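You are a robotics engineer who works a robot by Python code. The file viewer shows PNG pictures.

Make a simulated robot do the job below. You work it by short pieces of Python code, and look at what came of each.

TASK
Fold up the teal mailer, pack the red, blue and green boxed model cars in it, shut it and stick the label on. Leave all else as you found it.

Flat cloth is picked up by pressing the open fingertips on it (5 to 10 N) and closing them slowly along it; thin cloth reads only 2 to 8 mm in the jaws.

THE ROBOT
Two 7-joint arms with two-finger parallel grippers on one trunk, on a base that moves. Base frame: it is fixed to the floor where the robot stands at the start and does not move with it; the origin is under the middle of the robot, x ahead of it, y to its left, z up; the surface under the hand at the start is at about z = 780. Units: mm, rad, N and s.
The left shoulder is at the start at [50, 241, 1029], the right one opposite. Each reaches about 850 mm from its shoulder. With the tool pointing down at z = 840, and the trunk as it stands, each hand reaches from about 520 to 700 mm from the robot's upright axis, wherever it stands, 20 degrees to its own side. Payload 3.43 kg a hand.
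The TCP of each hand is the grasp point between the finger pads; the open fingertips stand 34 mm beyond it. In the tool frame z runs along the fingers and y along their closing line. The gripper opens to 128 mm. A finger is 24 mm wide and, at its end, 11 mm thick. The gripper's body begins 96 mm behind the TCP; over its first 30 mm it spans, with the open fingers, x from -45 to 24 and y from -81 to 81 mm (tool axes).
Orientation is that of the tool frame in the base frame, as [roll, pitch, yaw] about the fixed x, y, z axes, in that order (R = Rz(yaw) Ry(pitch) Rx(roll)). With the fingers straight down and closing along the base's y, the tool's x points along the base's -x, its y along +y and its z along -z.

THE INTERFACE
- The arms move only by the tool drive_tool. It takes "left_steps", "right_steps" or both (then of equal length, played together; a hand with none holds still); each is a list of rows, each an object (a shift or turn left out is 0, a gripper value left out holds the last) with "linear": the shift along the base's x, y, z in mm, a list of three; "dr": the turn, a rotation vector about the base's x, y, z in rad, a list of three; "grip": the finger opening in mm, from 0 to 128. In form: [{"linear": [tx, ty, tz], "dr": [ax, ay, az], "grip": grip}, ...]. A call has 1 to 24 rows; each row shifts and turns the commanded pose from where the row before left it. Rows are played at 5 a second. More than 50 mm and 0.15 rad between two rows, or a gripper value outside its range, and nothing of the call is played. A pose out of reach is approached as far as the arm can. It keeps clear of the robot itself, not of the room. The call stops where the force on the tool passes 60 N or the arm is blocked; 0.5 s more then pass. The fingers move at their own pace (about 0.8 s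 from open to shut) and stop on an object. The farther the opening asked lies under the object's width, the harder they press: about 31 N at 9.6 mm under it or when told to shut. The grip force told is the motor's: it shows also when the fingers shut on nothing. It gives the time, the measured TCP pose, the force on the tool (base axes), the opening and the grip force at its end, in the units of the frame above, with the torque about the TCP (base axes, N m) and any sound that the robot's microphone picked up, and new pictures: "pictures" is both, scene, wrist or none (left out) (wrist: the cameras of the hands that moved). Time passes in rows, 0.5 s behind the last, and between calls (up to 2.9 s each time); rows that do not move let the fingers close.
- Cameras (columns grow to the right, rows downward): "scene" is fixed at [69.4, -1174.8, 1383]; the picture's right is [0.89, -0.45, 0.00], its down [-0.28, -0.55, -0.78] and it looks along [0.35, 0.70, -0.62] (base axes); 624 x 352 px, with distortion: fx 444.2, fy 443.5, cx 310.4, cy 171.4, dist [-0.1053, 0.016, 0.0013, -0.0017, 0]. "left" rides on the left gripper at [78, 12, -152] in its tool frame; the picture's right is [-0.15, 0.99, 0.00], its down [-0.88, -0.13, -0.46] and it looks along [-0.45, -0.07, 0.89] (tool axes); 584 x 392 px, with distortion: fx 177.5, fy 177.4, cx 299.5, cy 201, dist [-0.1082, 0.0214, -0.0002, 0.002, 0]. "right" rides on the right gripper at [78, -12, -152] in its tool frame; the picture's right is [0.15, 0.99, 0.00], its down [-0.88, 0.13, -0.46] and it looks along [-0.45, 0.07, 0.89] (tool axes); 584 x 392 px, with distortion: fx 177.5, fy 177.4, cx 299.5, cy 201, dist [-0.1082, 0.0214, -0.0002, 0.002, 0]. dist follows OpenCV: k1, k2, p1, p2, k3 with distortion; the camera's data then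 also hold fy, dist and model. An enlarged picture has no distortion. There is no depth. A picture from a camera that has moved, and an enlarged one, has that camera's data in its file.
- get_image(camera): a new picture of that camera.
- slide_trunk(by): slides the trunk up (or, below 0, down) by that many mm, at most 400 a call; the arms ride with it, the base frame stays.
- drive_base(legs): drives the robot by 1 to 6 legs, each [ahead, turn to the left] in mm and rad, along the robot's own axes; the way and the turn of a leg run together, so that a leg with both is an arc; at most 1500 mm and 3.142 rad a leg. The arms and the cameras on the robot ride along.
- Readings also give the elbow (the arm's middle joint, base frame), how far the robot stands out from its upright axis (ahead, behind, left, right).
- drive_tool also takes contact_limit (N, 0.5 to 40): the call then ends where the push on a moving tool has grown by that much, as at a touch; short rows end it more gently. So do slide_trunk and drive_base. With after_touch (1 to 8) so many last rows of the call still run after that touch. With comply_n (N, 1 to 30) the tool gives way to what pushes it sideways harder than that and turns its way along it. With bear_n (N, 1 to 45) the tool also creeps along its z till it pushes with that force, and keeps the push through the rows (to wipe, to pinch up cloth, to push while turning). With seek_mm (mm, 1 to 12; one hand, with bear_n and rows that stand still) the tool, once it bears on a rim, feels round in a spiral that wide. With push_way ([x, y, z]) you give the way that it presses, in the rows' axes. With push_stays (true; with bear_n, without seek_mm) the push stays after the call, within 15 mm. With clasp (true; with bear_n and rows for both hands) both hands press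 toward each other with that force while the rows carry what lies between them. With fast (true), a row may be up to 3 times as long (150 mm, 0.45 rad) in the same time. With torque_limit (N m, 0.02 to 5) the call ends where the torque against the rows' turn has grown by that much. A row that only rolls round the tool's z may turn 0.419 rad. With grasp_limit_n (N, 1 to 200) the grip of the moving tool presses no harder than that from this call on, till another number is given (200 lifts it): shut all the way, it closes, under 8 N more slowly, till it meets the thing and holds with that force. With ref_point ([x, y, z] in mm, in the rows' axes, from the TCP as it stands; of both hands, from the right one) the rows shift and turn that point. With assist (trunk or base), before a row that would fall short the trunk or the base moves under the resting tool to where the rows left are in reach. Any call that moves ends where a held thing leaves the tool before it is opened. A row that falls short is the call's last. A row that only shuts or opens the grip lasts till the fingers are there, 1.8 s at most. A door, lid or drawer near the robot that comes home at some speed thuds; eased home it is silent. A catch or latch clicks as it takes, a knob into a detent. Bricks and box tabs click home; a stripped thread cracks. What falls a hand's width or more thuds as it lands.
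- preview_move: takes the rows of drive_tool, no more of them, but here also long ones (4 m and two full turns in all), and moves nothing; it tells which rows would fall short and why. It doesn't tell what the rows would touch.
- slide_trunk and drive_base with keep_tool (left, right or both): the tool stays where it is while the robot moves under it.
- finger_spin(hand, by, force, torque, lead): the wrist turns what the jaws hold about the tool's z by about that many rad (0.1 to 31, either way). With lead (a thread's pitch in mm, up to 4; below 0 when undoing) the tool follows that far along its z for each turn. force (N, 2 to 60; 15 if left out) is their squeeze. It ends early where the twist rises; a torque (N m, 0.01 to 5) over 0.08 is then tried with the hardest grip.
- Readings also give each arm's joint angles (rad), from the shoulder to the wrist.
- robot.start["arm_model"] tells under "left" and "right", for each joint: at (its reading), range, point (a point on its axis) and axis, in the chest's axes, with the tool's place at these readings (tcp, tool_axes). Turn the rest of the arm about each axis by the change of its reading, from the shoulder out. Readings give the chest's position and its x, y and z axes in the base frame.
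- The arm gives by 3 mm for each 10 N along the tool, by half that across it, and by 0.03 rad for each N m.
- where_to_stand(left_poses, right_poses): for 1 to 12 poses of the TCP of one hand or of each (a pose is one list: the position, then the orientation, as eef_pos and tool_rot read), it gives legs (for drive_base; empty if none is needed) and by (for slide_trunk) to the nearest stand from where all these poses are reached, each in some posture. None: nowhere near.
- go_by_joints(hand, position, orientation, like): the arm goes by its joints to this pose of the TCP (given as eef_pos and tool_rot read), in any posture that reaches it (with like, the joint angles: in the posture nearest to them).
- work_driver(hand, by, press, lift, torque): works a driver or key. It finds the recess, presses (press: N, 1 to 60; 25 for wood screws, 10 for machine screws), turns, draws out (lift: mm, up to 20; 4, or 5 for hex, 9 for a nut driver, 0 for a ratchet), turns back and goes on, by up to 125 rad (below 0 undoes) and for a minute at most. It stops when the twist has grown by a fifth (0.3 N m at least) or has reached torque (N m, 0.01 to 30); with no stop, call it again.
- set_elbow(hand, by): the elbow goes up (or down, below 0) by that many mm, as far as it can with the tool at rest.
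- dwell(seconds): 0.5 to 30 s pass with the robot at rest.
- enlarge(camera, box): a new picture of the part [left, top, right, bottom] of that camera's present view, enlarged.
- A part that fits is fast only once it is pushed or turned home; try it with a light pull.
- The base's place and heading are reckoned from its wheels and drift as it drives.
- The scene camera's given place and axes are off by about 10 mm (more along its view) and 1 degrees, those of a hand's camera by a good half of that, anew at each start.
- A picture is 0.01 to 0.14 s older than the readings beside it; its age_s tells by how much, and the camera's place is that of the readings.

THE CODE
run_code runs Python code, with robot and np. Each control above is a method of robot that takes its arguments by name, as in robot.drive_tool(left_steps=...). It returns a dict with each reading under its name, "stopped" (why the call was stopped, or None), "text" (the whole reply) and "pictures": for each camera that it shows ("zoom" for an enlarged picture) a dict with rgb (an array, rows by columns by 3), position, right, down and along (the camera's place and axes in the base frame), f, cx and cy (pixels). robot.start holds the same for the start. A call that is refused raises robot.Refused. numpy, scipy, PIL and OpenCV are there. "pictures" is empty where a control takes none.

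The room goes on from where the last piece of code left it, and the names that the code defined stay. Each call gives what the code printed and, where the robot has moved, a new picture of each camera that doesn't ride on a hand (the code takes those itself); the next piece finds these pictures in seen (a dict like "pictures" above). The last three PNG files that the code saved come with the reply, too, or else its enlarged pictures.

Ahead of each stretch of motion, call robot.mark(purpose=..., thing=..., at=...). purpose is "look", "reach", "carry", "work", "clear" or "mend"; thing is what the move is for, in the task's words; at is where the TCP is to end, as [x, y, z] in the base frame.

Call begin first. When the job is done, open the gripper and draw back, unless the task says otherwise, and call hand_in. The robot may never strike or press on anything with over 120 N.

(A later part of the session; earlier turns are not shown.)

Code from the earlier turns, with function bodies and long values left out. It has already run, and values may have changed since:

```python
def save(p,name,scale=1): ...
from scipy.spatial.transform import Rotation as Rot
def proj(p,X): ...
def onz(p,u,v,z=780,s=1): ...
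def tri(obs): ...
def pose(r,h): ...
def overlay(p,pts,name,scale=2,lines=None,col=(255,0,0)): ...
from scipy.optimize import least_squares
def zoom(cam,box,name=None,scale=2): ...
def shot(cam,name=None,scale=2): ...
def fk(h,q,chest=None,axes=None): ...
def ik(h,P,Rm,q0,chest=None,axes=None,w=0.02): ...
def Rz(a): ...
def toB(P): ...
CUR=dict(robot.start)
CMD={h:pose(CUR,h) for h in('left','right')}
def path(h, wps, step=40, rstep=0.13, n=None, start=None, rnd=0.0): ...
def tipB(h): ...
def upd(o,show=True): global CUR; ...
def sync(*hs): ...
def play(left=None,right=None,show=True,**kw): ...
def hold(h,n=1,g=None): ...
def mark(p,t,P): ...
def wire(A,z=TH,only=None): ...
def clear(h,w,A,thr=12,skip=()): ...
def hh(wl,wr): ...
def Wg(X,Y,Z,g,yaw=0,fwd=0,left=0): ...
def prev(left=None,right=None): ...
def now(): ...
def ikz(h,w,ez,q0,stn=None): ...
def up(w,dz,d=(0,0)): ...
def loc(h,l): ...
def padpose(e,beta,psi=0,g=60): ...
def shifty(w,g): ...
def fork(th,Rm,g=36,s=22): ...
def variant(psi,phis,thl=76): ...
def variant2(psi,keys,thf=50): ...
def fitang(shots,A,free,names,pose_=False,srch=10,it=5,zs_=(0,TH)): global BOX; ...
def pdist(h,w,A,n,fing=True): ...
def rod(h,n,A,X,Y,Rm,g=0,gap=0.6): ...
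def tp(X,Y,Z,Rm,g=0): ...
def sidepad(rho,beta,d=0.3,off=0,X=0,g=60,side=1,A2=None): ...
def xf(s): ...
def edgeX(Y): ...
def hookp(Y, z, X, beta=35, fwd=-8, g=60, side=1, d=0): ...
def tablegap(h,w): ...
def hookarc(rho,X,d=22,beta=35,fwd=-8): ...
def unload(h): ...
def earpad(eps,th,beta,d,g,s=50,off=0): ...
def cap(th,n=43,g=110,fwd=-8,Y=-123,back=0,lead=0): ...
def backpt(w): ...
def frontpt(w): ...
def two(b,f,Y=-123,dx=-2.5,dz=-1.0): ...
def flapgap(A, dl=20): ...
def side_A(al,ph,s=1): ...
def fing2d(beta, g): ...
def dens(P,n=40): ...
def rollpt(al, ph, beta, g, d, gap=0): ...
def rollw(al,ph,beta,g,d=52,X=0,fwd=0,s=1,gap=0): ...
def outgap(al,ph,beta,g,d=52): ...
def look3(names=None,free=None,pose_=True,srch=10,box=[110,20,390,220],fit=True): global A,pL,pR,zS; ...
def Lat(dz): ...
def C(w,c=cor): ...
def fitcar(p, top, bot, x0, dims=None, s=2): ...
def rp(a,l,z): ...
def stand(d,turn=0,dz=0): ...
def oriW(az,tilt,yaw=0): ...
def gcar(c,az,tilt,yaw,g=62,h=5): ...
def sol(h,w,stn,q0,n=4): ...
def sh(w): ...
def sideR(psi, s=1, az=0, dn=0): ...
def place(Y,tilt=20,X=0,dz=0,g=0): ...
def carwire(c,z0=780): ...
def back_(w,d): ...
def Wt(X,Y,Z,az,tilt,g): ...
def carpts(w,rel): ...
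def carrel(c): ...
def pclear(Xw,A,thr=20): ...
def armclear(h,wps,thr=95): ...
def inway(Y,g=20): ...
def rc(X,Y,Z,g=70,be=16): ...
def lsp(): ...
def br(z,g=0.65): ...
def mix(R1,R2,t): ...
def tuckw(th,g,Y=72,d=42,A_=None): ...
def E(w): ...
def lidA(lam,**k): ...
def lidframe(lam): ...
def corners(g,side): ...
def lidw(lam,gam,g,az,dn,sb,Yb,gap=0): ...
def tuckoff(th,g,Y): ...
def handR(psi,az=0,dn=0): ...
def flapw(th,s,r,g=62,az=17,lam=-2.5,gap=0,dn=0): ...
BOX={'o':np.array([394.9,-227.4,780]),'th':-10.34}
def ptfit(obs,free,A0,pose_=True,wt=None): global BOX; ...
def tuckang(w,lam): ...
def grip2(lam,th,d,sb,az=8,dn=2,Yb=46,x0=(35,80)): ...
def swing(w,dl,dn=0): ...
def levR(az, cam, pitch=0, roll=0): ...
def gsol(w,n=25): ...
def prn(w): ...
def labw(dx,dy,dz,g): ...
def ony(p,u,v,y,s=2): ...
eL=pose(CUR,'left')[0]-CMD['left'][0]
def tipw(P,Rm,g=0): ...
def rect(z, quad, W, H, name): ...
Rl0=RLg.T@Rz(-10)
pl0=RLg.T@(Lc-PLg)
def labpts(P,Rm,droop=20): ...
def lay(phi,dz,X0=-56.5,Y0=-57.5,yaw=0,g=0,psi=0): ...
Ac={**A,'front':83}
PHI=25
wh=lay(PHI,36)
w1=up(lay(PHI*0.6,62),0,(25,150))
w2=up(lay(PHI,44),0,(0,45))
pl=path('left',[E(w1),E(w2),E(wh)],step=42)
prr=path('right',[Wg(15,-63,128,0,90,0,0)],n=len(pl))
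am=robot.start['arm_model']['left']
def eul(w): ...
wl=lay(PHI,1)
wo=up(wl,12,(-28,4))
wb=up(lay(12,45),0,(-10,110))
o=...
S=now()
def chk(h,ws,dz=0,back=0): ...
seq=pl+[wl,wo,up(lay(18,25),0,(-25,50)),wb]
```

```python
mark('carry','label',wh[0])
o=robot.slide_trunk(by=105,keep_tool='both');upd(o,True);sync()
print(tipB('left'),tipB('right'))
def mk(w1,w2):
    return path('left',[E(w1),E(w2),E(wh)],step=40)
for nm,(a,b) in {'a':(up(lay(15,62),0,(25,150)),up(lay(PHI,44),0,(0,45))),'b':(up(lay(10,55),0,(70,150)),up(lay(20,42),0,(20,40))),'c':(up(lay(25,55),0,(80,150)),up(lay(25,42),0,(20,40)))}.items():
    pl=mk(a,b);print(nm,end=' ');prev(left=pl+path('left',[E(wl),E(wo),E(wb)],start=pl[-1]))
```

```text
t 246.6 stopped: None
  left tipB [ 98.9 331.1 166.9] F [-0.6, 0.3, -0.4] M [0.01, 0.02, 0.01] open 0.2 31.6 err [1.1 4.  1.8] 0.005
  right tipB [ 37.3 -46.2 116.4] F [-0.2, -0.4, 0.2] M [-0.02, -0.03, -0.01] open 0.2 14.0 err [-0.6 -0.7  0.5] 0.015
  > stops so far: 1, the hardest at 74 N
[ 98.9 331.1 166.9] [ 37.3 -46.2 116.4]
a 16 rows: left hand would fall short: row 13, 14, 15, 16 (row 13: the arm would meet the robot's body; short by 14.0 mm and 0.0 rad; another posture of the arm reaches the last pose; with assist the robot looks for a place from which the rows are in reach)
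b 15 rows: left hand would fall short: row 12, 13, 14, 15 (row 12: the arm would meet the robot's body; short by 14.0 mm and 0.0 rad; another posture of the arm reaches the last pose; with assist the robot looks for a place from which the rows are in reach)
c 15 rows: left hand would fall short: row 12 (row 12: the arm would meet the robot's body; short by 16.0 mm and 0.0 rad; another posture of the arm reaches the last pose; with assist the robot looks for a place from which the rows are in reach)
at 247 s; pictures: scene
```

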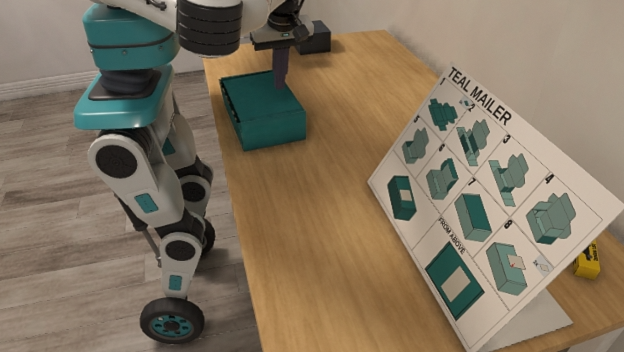

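```python
o=robot.drive_base(legs=[[-75,0]],keep_tool='right');upd(o,True);sync()
print(tipB('left'),tipB('right'),CUR['robot x, y, heading'],CUR['chest position'])
for nm,(a,b) in {'a':(up(lay(15,56),0,(25,150)),up(lay(PHI,44),0,(0,45))),'d':(up(lay(12,56),0,(35,170)),up(lay(22,44),0,(8,50)))}.items():
    pl=mk(a,b);print(nm,end=' ');prev(left=pl+path('left',[E(wl),E(wo),E(wb)],start=pl[-1]))
zr2=zoom('right',[225,60,435,260]);overlay(zr2,None,'ozr.png',2,lines=wire(Ac,only=['lid','oR','sR','oL','sL','front']))
```

```text
t 248.8 stopped: None
  left tipB [ 30.  351.5 166.2] F [-0.7, 0.0, -0.2] M [0.0, -0.01, 0.04] open 0.2 30.9 err [-66.1  28.3  -0.7] 0.0
  right tipB [ 38.2 -47.8 114.6] F [0.5, 0.3, -0.7] M [0.0, 0.0, -0.02] open 0.2 14.2 err [ 0.7 -1.7 -1.8] 0.001
  > stops so far: 1, the hardest at 74 N
[ 30.  351.5 166.2] [ 38.2 -47.8 114.6] [40.8, -17.3, -0.385] [43.0, -17.2, 1222.0]
a 15 rows: every row is in reach
d 15 rows: every row is in reach
at 249 s; pictures: scene, ozr.png
```

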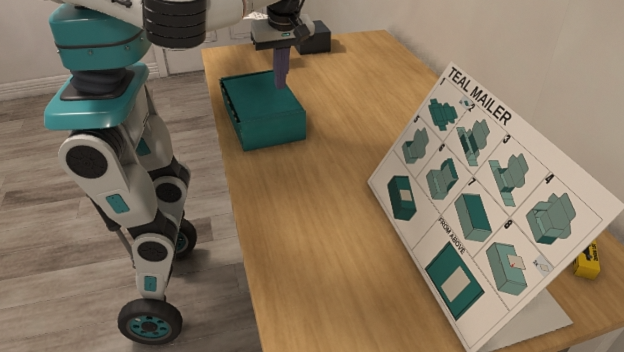

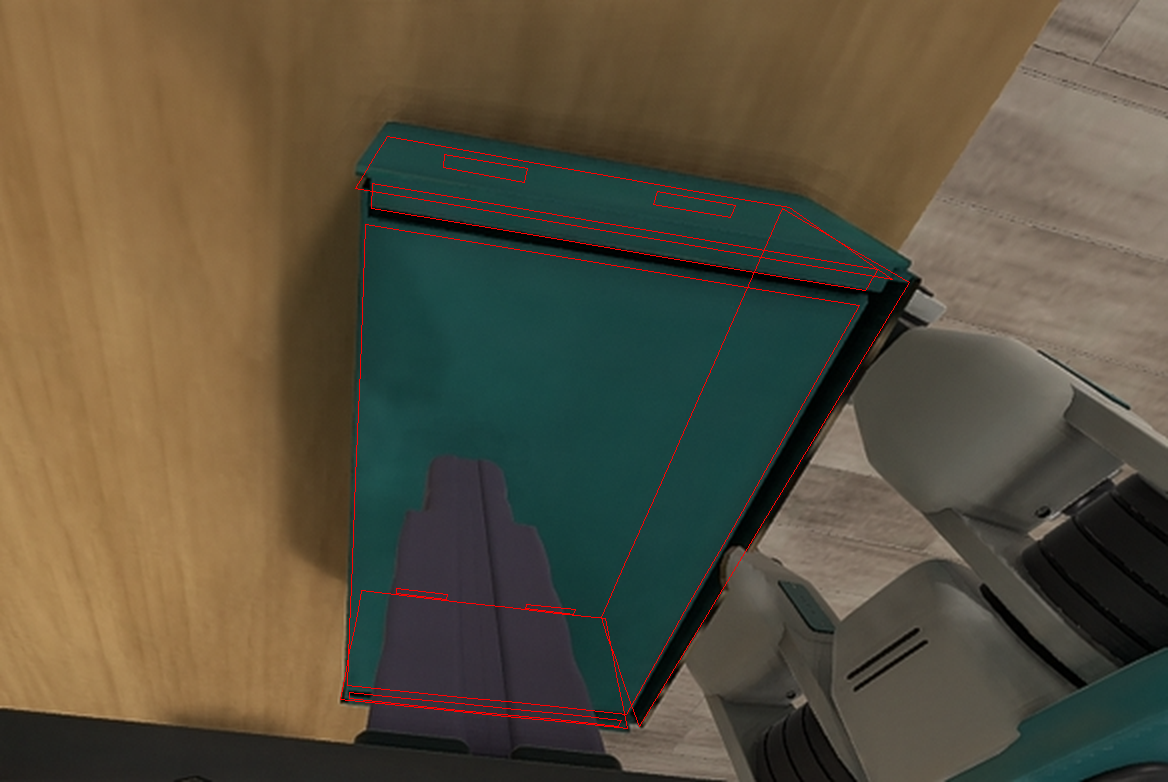

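```python
pl=mk(up(lay(15,54),0,(18,150)),up(lay(PHI,43),0,(0,45)))
prr=path('right',[Wg(15,-68,128,0,90,0,0)],n=len(pl))
for a,b in zip(pl,prr):
    q=toB(labpts(a[0]+eL,a[1]));assert q[:,2].min()>88 and not clear('left',a,Ac,12),(q,clear('left',a,Ac,12))
if prev(left=pl,right=prr):
    mark('carry','label',wh[0]);play(left=pl,right=prr)
    zr3=zoom('right',[225,70,435,260]);zs3=zoom('scene',[210,50,320,150]);zl3=zoom('left',[200,50,360,230])
    Lp=labpts(*pose(CUR,'left'));ln=[np.vstack([Lp,Lp[:1]])]
    print(toB(Lp).round(1))
    for z,n in((zr3,'a.png'),(zs3,'b.png'),(zl3,'c.png')): overlay(z,None,n,2,lines=ln+wire(Ac,only=['lid']))
```

```text
10 rows: every row is in reach
t 251.7 stopped: None
  left tipB [-51.7 -32.8 131. ] F [1.1, -0.6, 1.2] M [-0.04, 0.0, 0.02] open 0.2 31.0 err [-0.4 -2.5  0.8] 0.006
  right tipB [ 16.5 -66.6 131.2] F [-0.2, 0.6, -0.2] M [0.0, 0.01, -0.04] open 0.2 14.6 err [1.7 1.1 3.2] 0.005
  > left joints allow a turn about the tool's z of: [3.665, -1.571]
  > right joints allow a turn about the tool's z of: [3.491, -2.269]
  > stops so far: 1, the hardest at 74 N
[[-57.    5.  147.9]
 [-27.    4.9 147.8]
 [ 50.9  16.7 121.6]
 [ 50.6 -51.3  90. ]
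 [-27.3 -63.1 116.1]
 [-57.3 -63.  116.3]]
at 252 s; pictures: scene, a.png, b.png, c.png
```

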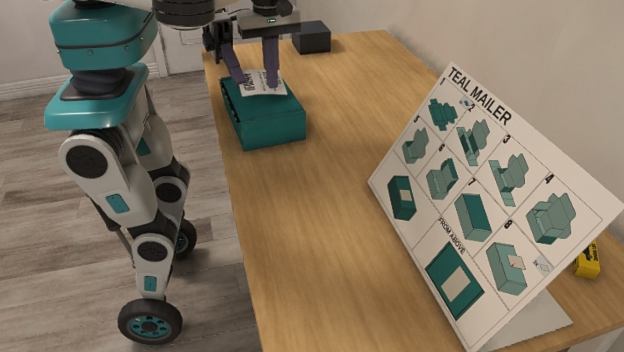

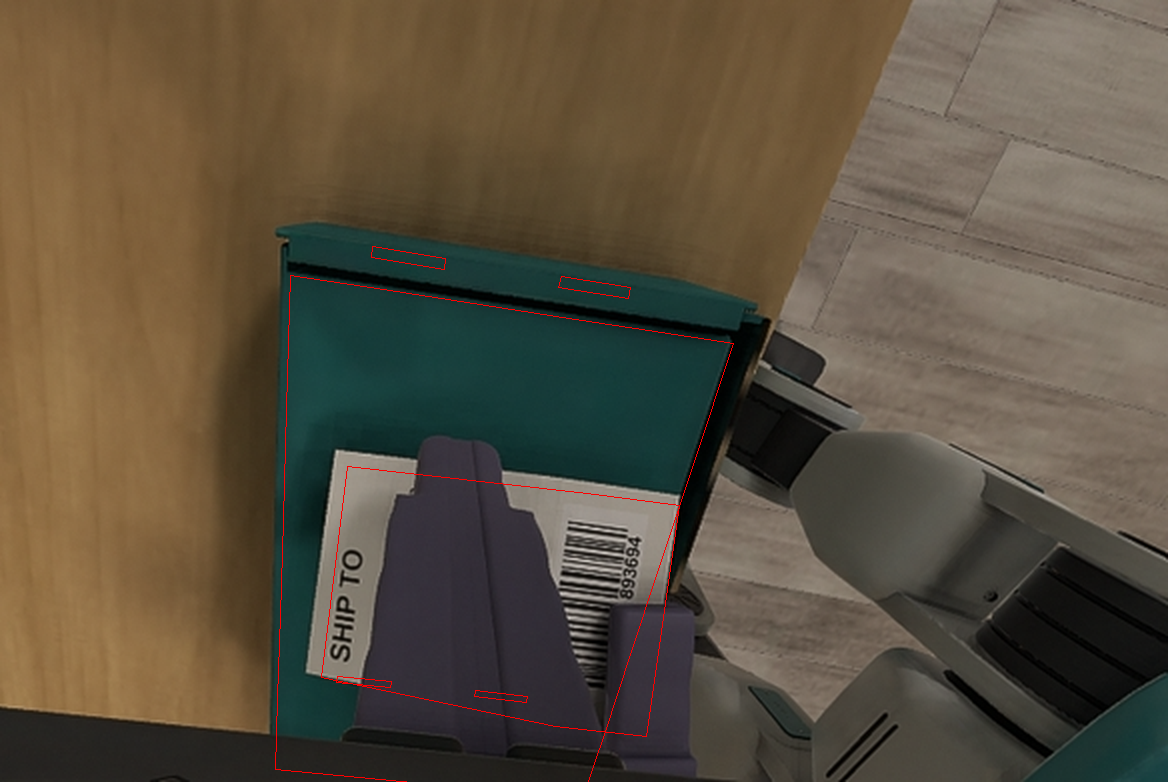

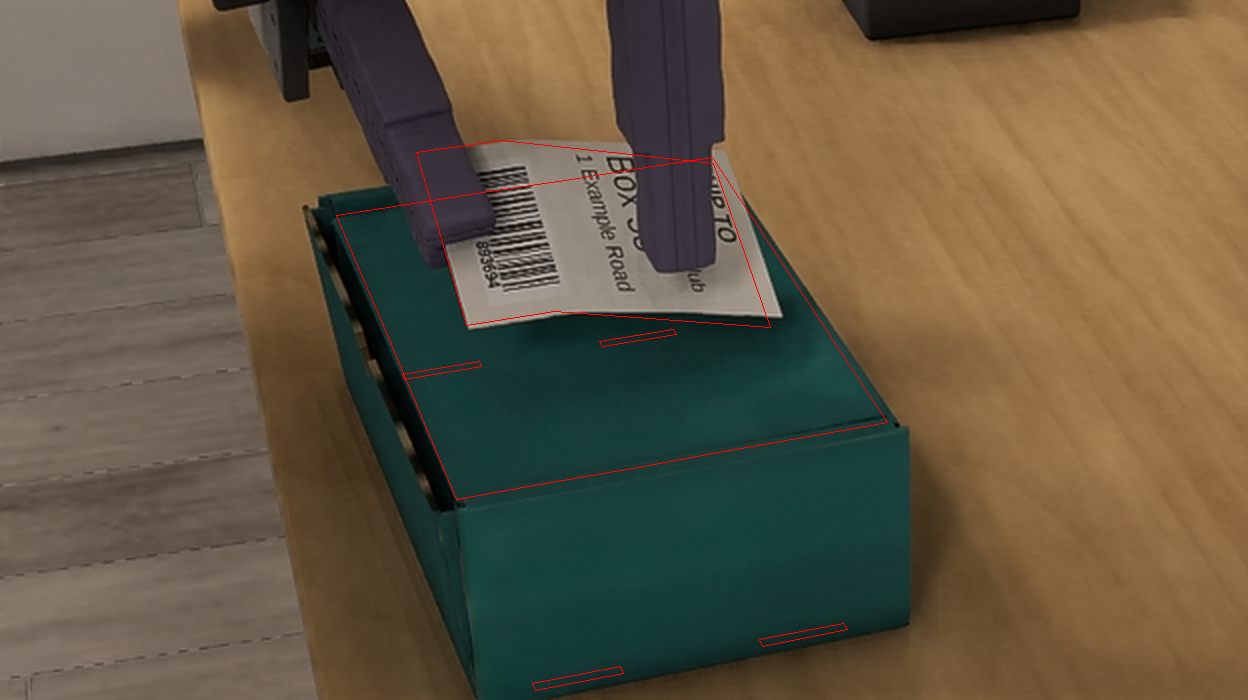

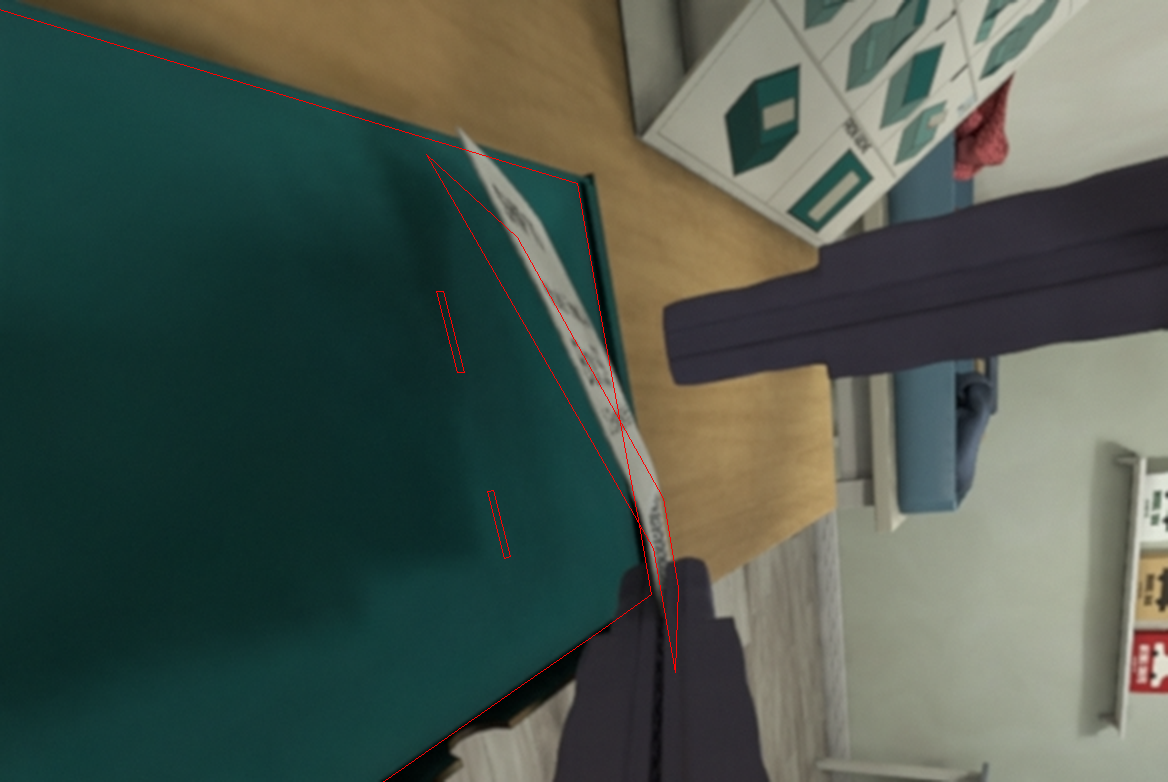

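```python
save(zr3,'a.png',2);save(zs3,'b.png',2)
PL,RL=pose(CUR,'left')
def lab(x):
    du,dv,yw,L_,W_,H_,dr=x;a=np.radians(dr);b=L_-H_
    Q=np.array([(0,W_/2,0),(H_,W_/2,0),(H_+b*np.cos(a),W_/2,-b*np.sin(a)),(H_+b*np.cos(a),-W_/2,-b*np.sin(a)),(H_,-W_/2,0),(0,-W_/2,0)])
    return PL+(pl0+(Q@Rz(yw).T+[du,dv,0])@Rl0.T)@RL.T
ob=[(zr3,(335,450),3),(zr3,(306,672),2),(zr3,(680,495),5),(zs3,(468,328),5),(zs3,(782,318),3),(zs3,(726,150),2),(zs3,(575,314),4),(zs3,(520,138),1),(zl3,(458,127),2),(zl3,(541,220),3)]
def f(x):
    Lp=lab(x);r=[]
    for p,uv,i in ob:
        d=np.dot(Lp[i]-p['position'],p['along']);r+=list((proj(p,Lp[i])[0]-((np.array(uv)+.5)/2-.5))*d/p['f'])
    return np.array(r)
s=least_squares(f,[0,0,0,113,75,33,16],loss='soft_l1');print(s.x.round(1),s.fun.reshape(-1,2).round(1).tolist());print(toB(lab(s.x)).round(1))
print('lid R cam',[toB(onz(zr3,*uv,860,2)).round(1) for uv in((288,272),(732,339))])
print('lid scene',[toB(onz(zs3,*uv,860,2)).round(1) for uv in((884,416),(457,497))])
print('lid L cam',[toB(onz(zl3,*uv,860,2)).round(1) for uv in((580,180),(650,592))])
```

```text
[  0.4  -1.7  -0.3 114.3  76.7  35.9  15.7] [[0.5, 1.4], [0.5, 2.0], [0.0, 0.9], [0.2, 1.0], [0.8, 0.7], [0.3, 0.4], [-0.3, 0.2], [0.4, 0.7], [0.4, -0.7], [0.1, 0.2]]
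[[-56.3   4.2 147.6]
 [-20.4   4.  147.3]
 [ 55.   12.4 127.5]
 [ 54.2 -57.2  95.2]
 [-21.2 -65.6 115. ]
 [-57.1 -65.4 115.2]]
lid R cam [array([  75.2, -110.4,   80. ]), array([ -72.7, -110.8,   80. ])]
lid scene [array([  74.2, -106.5,   80. ]), array([ -74.1, -109.7,   80. ])]
lid L cam [array([  75.3, -109.3,   80. ]), array([ -72. , -106.4,   80. ])]
at 252 s; pictures: a.png, b.png
```

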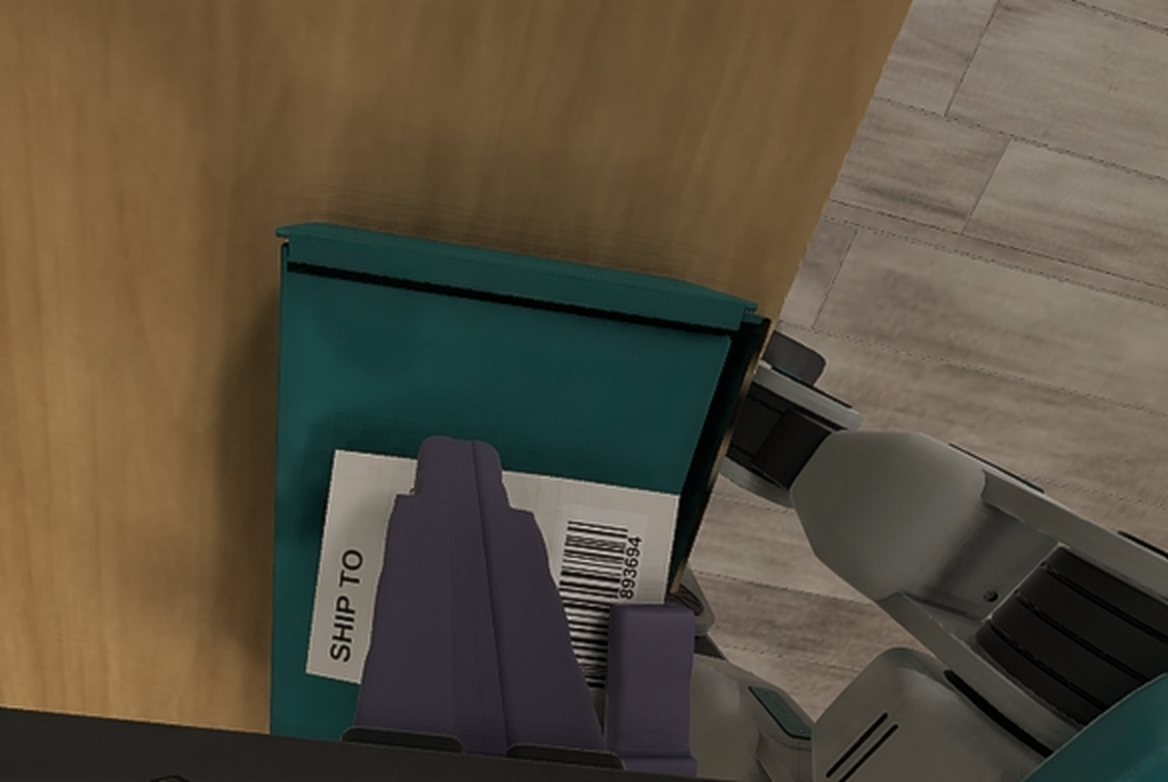

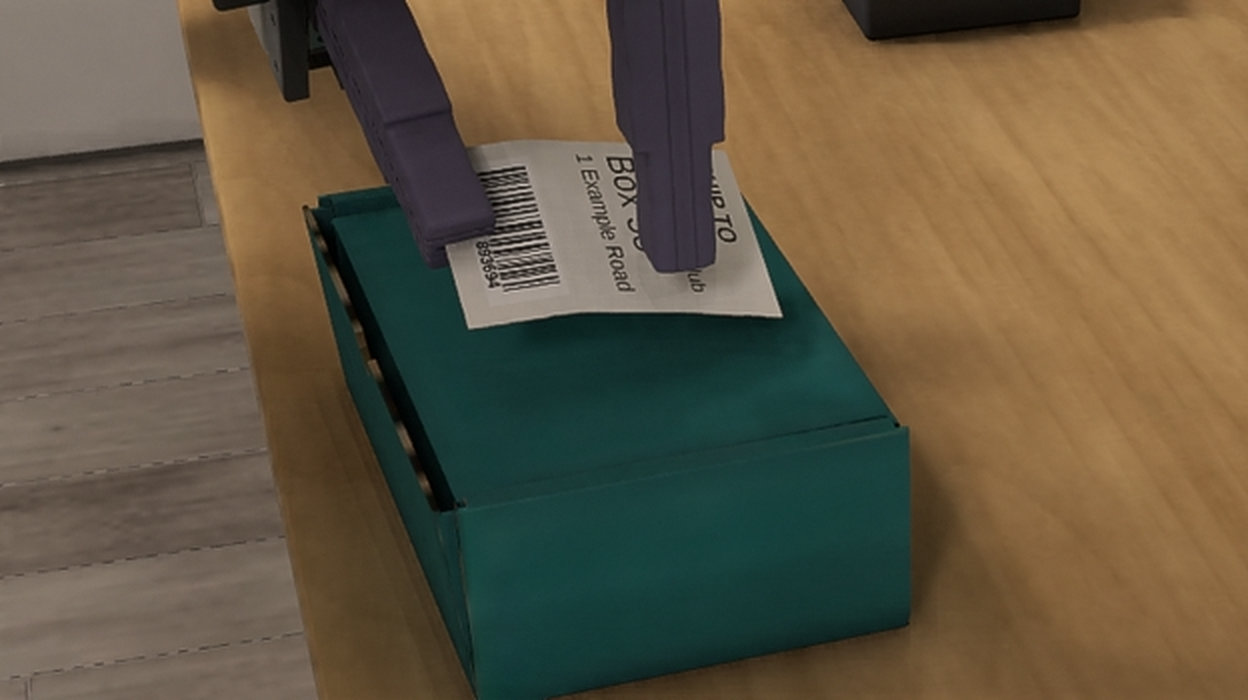

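```python
c0=(*CMD['left'],0)
a=up(c0,-15,(0,0));b=up(c0,-29,(0.4,6));c=up(c0,-33.3,(0.5,7.2))
pl=path('left',[a,b],n=3)+[c]
r0=(*CMD['right'],0);tR=tipB('right')
prr=path('right',[up(r0,-20,(0,4)),up(r0,93-tR[2],(15-tR[0],-60-tR[1]))],n=4)
print(clear('left',(c[0]+pose(CUR,'left')[0]-CMD['left'][0],c[1],0),Ac,14))
if prev(left=pl,right=prr):
    mark('carry','label',c[0]);play(left=pl,right=prr)
    zr4=zoom('right',[235,100,405,250],'a.png');zs4=zoom('scene',[220,55,310,125],'b.png');zl4=zoom('left',[220,70,360,220],'c.png')
    PL,RL=pose(CUR,'left');x=s.x.copy();x[6]=0;print(toB(lab(x)).round(1))
```

```text
{'front': ('body', 10.9), 'lid': ('tip-', 5.6), 'tuck': ('tip-', 11.6), 'feL': ('body', 13.0), 'oL': ('body', 9.5), 'sL': ('body', 8.5), 'iL': ('body', 10.7)}
4 rows: every row is in reach
t 253.5 stopped: None
  left tipB [-53.8 -24.8  97. ] F [0.2, 0.5, 0.4] M [0.01, -0.01, 0.03] open 0.2 31.2 err [-2.8 -1.3  0.1] 0.006
  right tipB [ 12.6 -61.2  93.3] F [0.7, -0.1, 0.3] M [-0.01, 0.03, -0.01] open 0.2 13.7 err [-0.8  0.1  3.5] 0.004
  > left joints allow a turn about the tool's z of: [3.665, -1.745]
  > right joints allow a turn about the tool's z of: [3.665, -2.443]
  > stops so far: 1, the hardest at 74 N
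[[-58.4  12.3 113.6]
 [-22.5  12.  113.4]
 [ 55.9  11.3 113. ]
 [ 55.1 -58.3  80.7]
 [-23.3 -57.6  81.1]
 [-59.2 -57.3  81.3]]
at 254 s; pictures: scene, a.png, b.png, c.png
```

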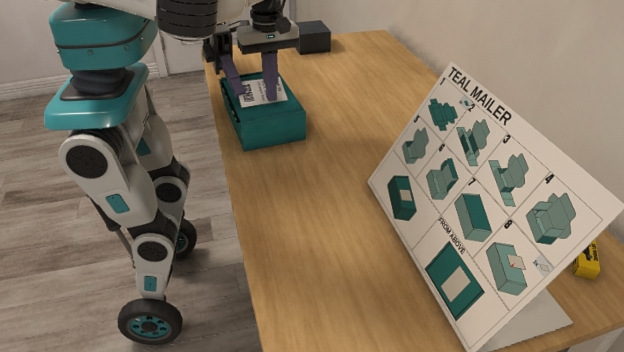

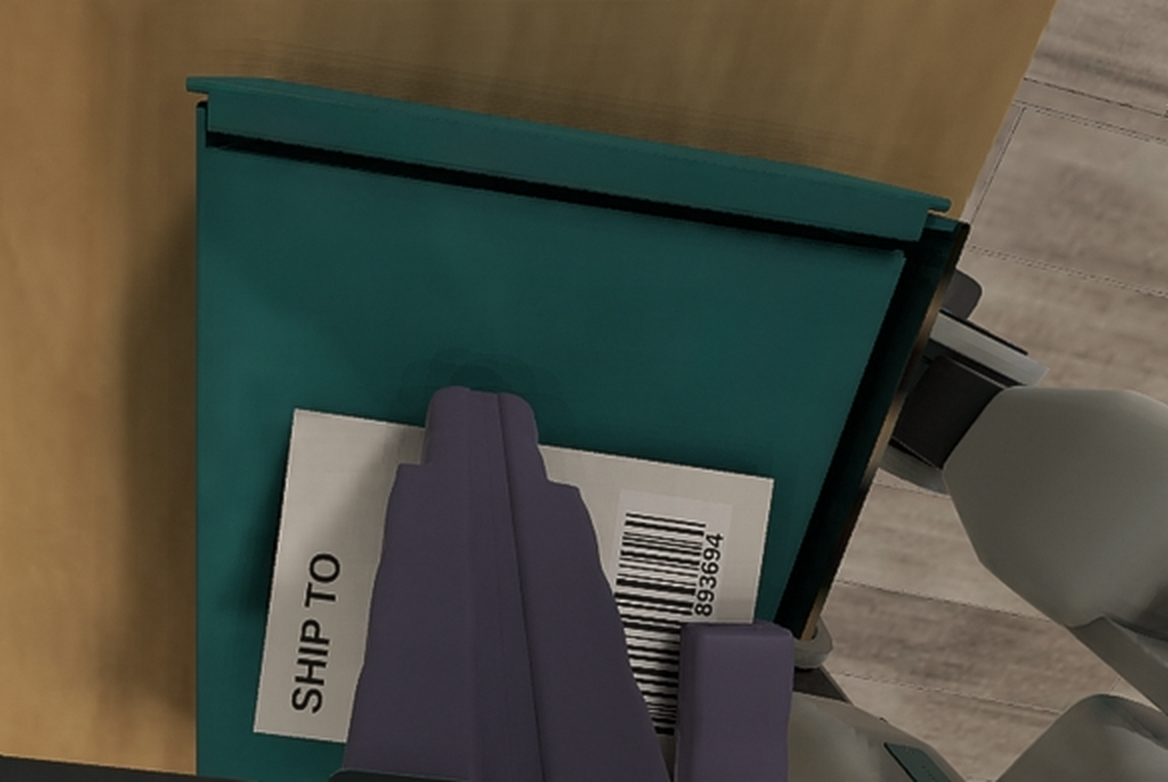

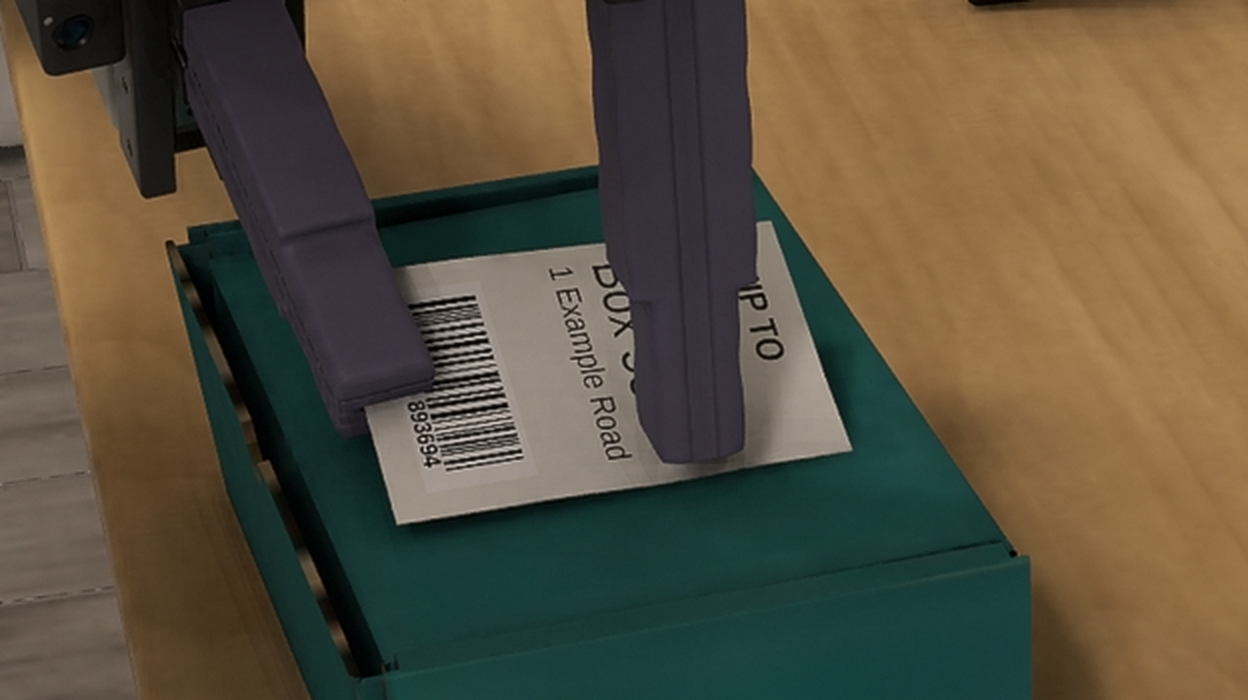

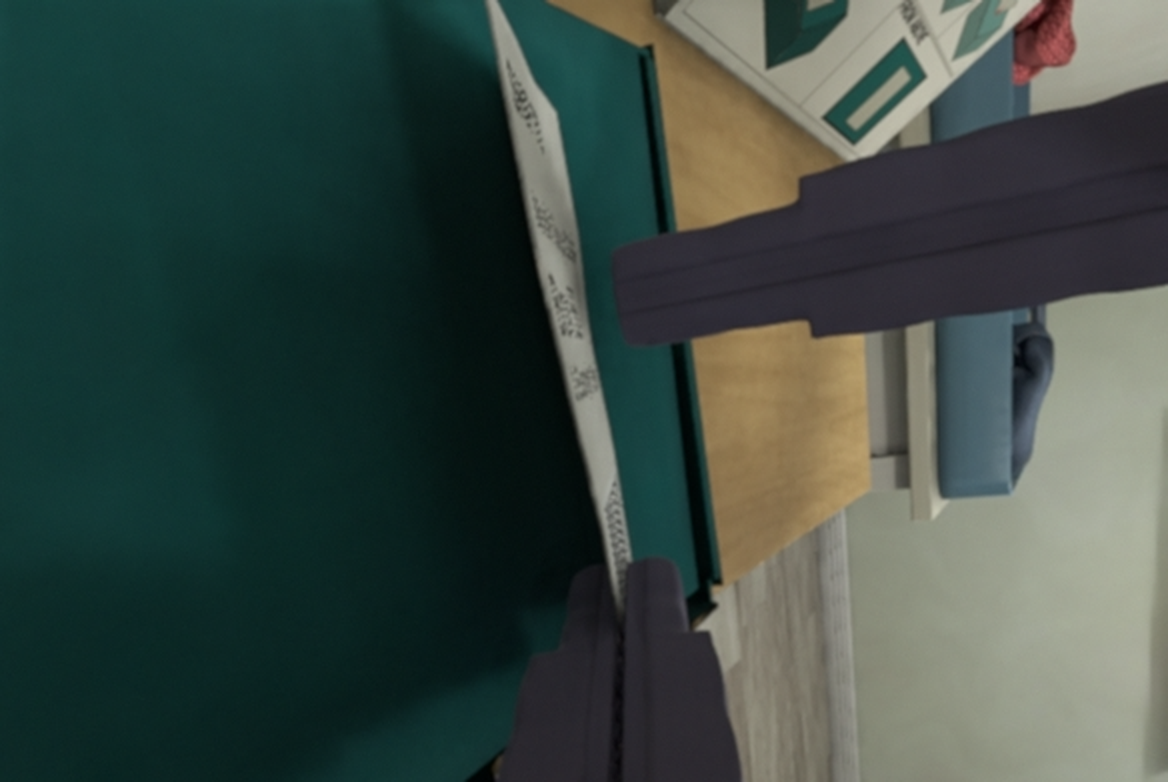

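```python
print([toB(onz(zr4,*uv,860.7,2)).round(1) for uv in((295,409),(773,479),(203,150),(905,252))])
r0=(*CMD['right'],0);c0=(*CMD['left'],0)
mark('work','label',up(r0,-9,(0,1.5))[0])
play(left=[up(c0,0,(2,0))],right=[up(r0,-5,(1,1.8))])
r0=(*CMD['right'],0)
o=play(right=[up(r0,-1.0*i) for i in range(1,10)],contact_limit=1.8)
print(o['text'].split('\n')[:3])
zs5=zoom('scene',[235,70,300,120],'b.png');zl5=zoom('left',[220,70,360,220],'c.png')
```

```text
[array([ 54.8, -58.6,  80.7]), array([-60.5, -57. ,  80.7]), array([  75.9, -110.9,   80.7]), array([ -72.5, -112.4,   80.7])]
t 254.1 stopped: None
  left tipB [-50.9 -25.3  98.5] F [-0.7, 0.2, 0.1] M [0.0, 0.01, 0.02] open 0.2 30.6 err [-2.  -2.   1.6] 0.007
  right tipB [ 14.5 -58.   88.2] F [0.0, 0.3, -0.1] M [0.01, -0.01, 0.01] open 0.2 13.9 err [0.3 1.5 3.4] 0.005
  > left joints allow a turn about the tool's z of: [3.665, -1.745]
  > right joints allow a turn about the tool's z of: [3.84, -2.443]
  > stops so far: 1, the hardest at 74 N
t 255.6 stopped: stopped in row 5 (right hand): the force on the tool changed by as much as was asked; the commanded pose now lies on the row's line, as far along as the tool got
  left tipB [-51.1 -25.2  98.4] F [-1.0, -0.9, -0.4] M [0.01, 0.02, 0.03] open 0.2 31.4 err [-2.2 -1.9  1.5] 0.006
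  right tipB [ 14.4 -58.8  84.9] F [-0.5, -0.4, 1.3] M [0.0, 0.04, 0.01] open 0.2 14.0 err [0.1 0.7 9.1] 0.005
  > right joints allow a turn about the tool's z of: [3.84, -2.443]
  > stops so far: 1, the hardest at 74 N
  > stopped in row 5 (right hand): the force on the tool changed by as much as was asked; the commanded pose now lies on the row's line, as far along as the tool got
['time: 255.6', 'left_eef_pos: [330.7, -211.5, 892.6]', 'left_tool_rot: [2.002, -0.038, -0.029]']
at 256 s; pictures: scene, b.png, c.png
```

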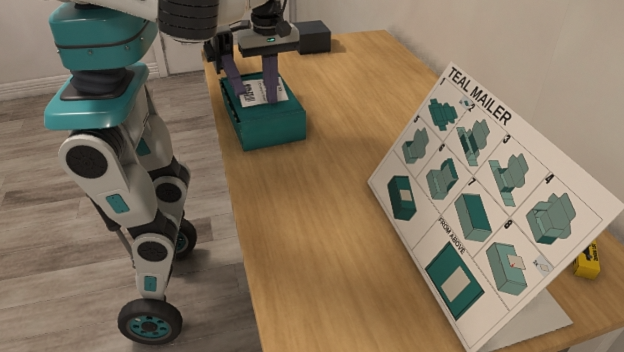

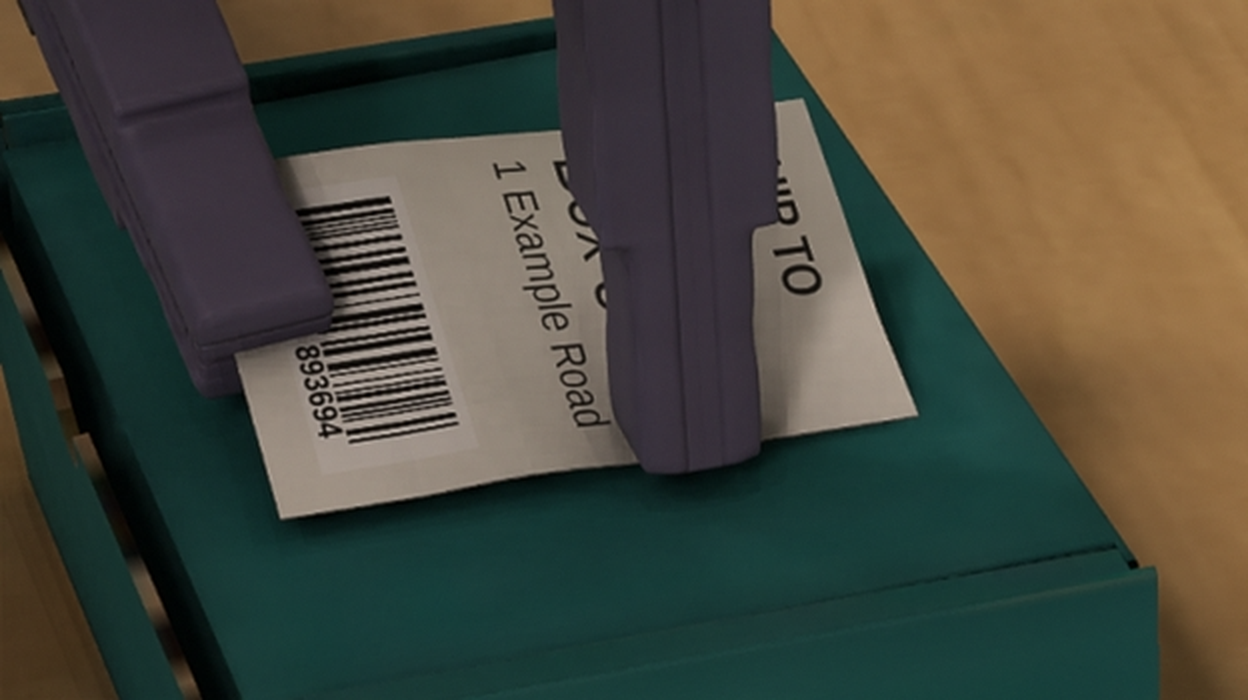

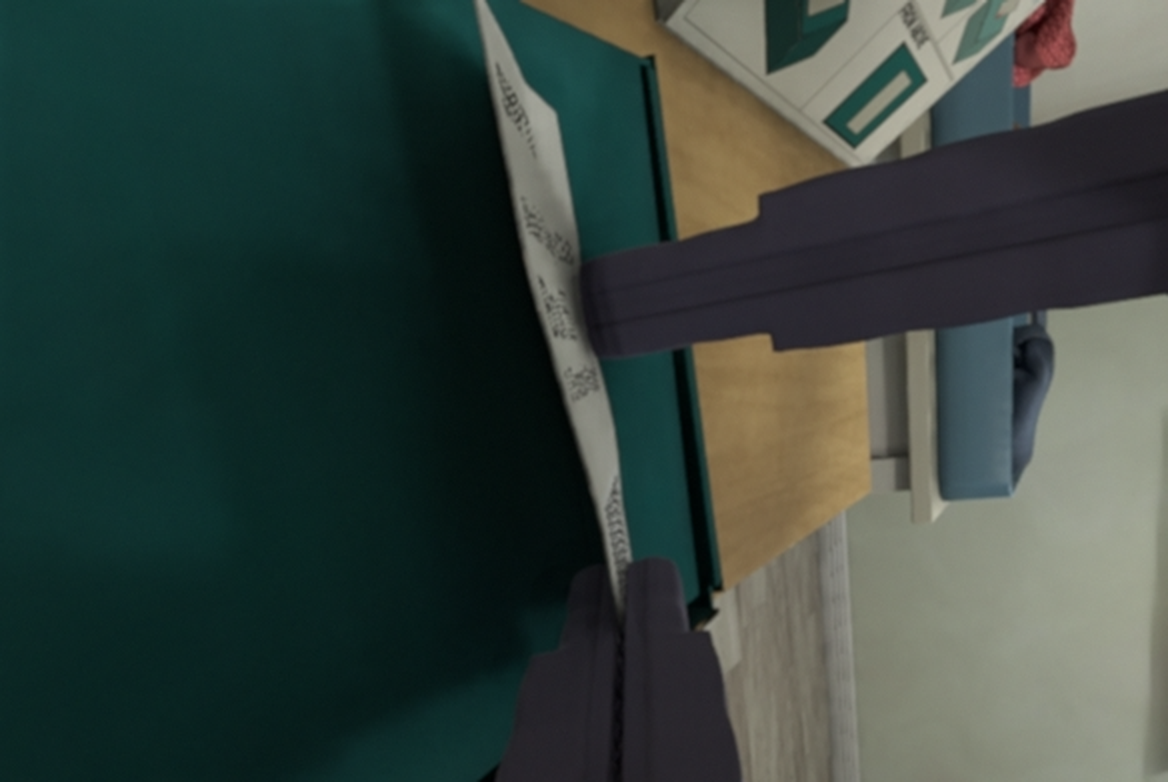

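```python
mark('work','label',CMD['right'][0])
o=play(right=hold('right',3),bear_n=3,push_stays=True)
c0=(*CMD['left'],0);n_=Rz(-BOX['th'])@c0[1][:,1];n_=n_*np.sign(n_[2]);print(n_)
def rel(dx,dy,dz,g): return (*up(c0,dz+n_[2]*g/2,(dx,dy+n_[1]*g/2))[:2],g)
pl=[rel(0,0,0,8),rel(-2,0,0,14),rel(-10,2,0,16),rel(-20,5,1,16),rel(-30,10,4,16)]
eo=pose(CUR,'left')[0]-CMD['left'][0]
print([clear('left',(w[0]+eo,w[1],w[2]),Ac,8) for w in pl])
if prev(left=pl):
    mark('clear','label',pl[-1][0]);play(left=pl)
    zr6=zoom('right',[235,100,405,250],'a.png');zs6=zoom('scene',[225,60,305,120],'b.png');zl6=zoom('left',[200,50,360,220],'c.png')
```

```text
t 256.4 stopped: None
  left tipB [-50.3 -24.5  96.6] F [-0.1, 0.4, -1.2] M [0.02, 0.03, 0.01] open 0.2 31.4 err [-1.3 -1.3 -0.3] 0.006
  right tipB [ 15.1 -59.4  84.8] F [-0.3, -0.1, 2.8] M [0.02, 0.05, 0.03] open 0.2 14.2 err [ 0.6 -0.7 -0.1] 0.003
  > left_mean force: [0.49, 0.03, -0.91]
  > right_mean force: [-0.46, -0.02, 1.97]
  > right joints allow a turn about the tool's z of: [3.84, -2.443]
  > stops so far: 1, the hardest at 74 N
[-0.  -0.4  0.9]
[{'lid': ('tip-', 4.5)}, {'lid': ('tip-', 4.5)}, {'lid': ('tip-', 4.5), 'tuck': ('tip-', 6.4)}, {'front': ('tip-', 7.6), 'lid': ('tip-', 5.8), 'tuck': ('tip-', 7.7)}, {}]
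5 rows: every row is in reach
t 258.0 stopped: None
  left tipB [-81.1 -17.4 108.6] F [-0.3, 0.1, -0.1] M [-0.01, 0.0, 0.0] open 16.1 0.0 err [-2.1 -0.8  0.6] 0.006
  right tipB [ 14.5 -59.1  80.1] F [-0.1, -0.2, 0.3] M [0.0, 0.05, -0.01] open 0.2 14.3 err [-0.5  0.4 -4.7] 0.002
  > left joints allow a turn about the tool's z of: [3.491, -1.396]
  > stops so far: 1, the hardest at 74 N
at 258 s; pictures: scene, a.png, b.png, c.png
```

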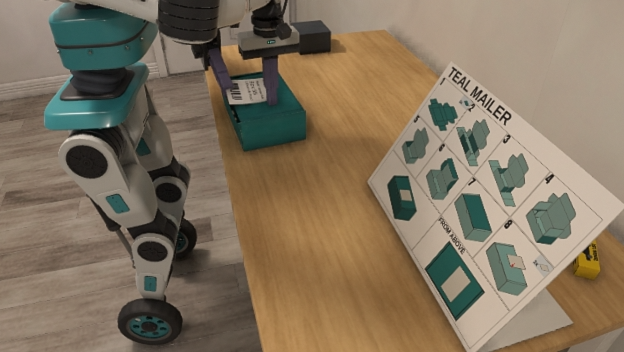

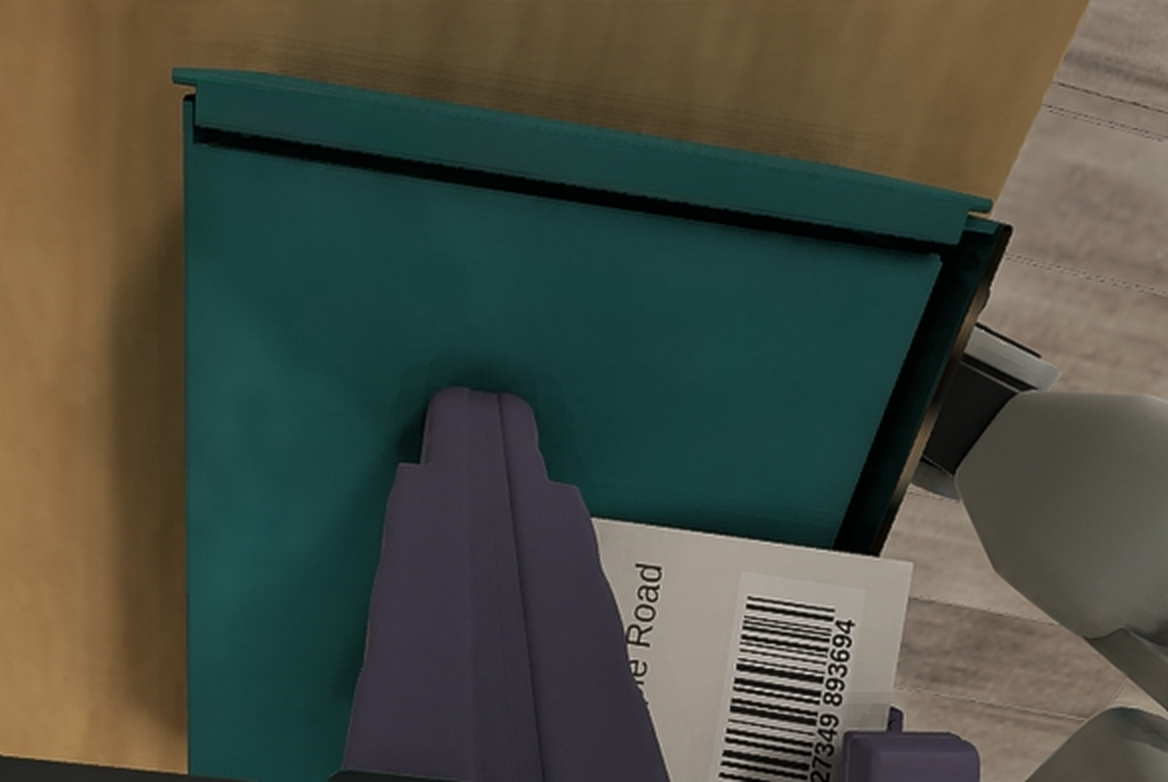

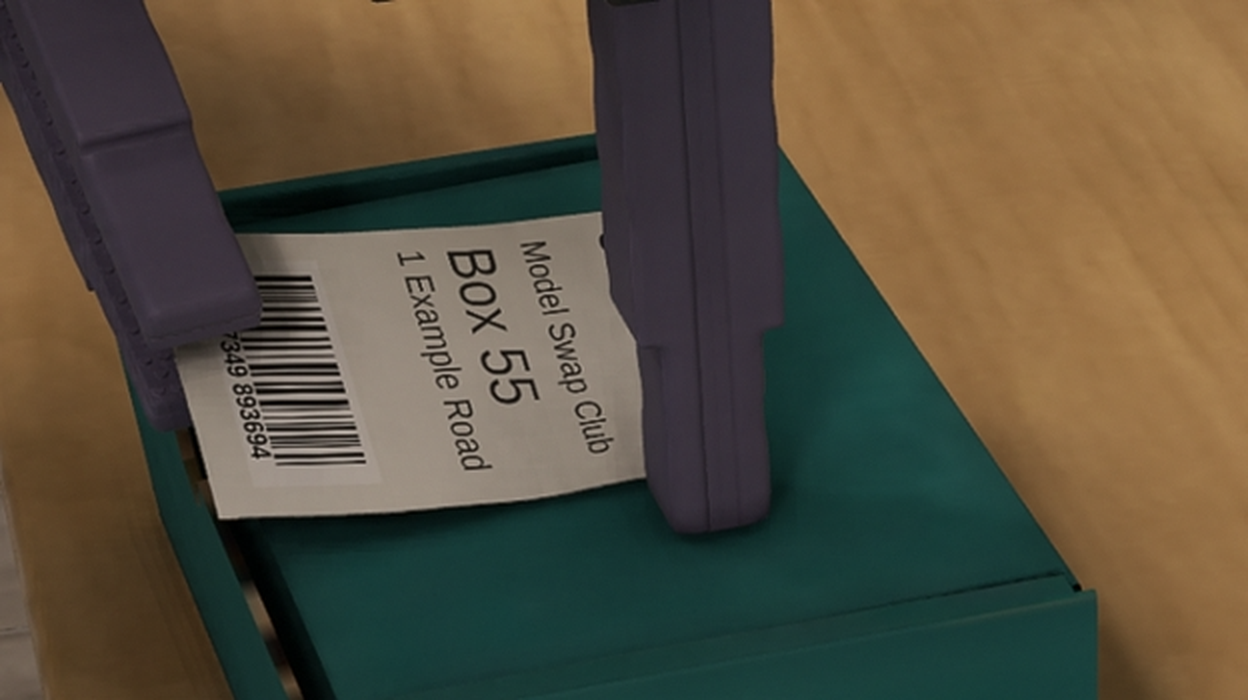

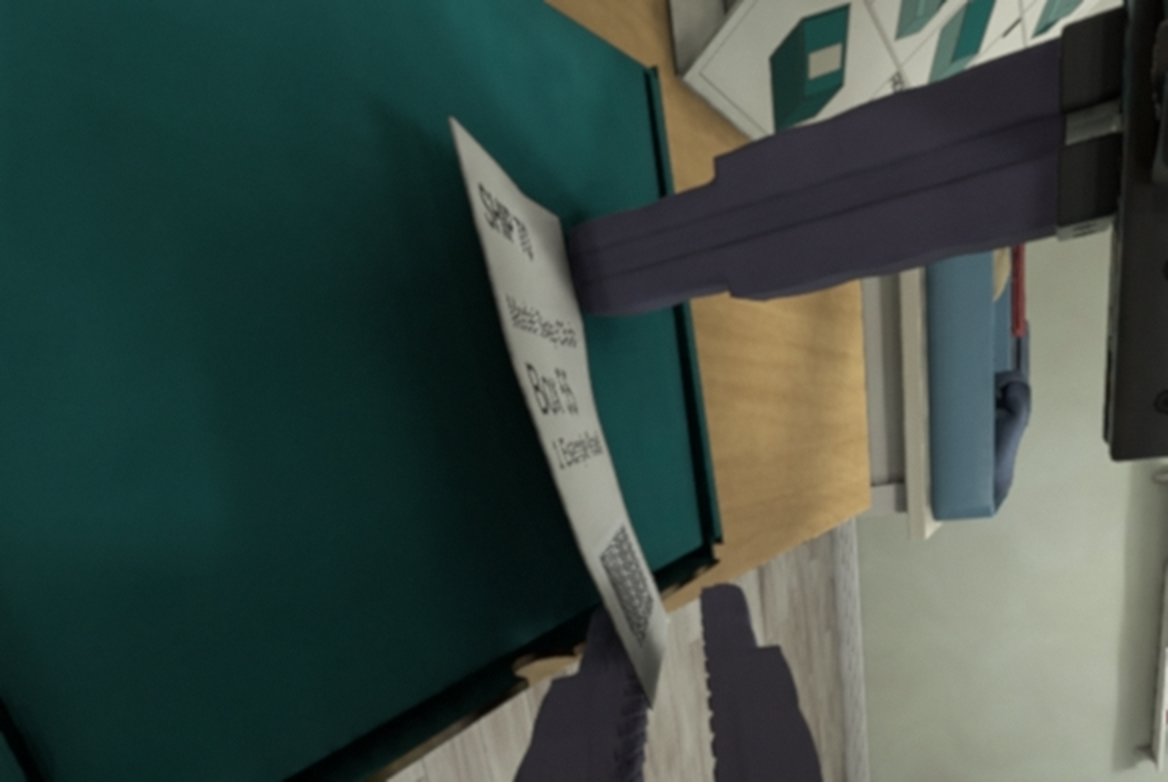

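```python
print('near -Y',[toB(t[0]).round(1).tolist()+t[1] for t in[tri([(zr6,913,562,2),(zs6,218,519,2),(zl6,667,622,2)])]])
print('far corners by L cam on lid',toB(onz(zl6,557,215,860.5,2)).round(1))
PL,RL=pose(CUR,'left');x=s.x.copy();x[6]=15
n0=RL[:,1]*np.sign(RL[2,1]);print('if unchanged in hand',toB(lab(x)-8*n0).round(1))
pr=shot('right','r.png');zs7=zoom('scene',[215,55,295,115],'b.png')
overlay(zl6,lab(x)-8*n0,'c.png',2)
```

```text
near -Y [[-86.6, -46.9, 89.8, 0.9, 1.1, 1.0]]
far corners by L cam on lid [ 26.9 -41.7  80.5]
if unchanged in hand [[-85.8  23.  118. ]
 [-49.9  22.7 117.8]
 [ 25.8  30.9  98.8]
 [ 25.1 -38.6  66.3]
 [-50.5 -46.8  85.3]
 [-86.4 -46.6  85.5]]
at 258 s; pictures: r.png, b.png, c.png
```

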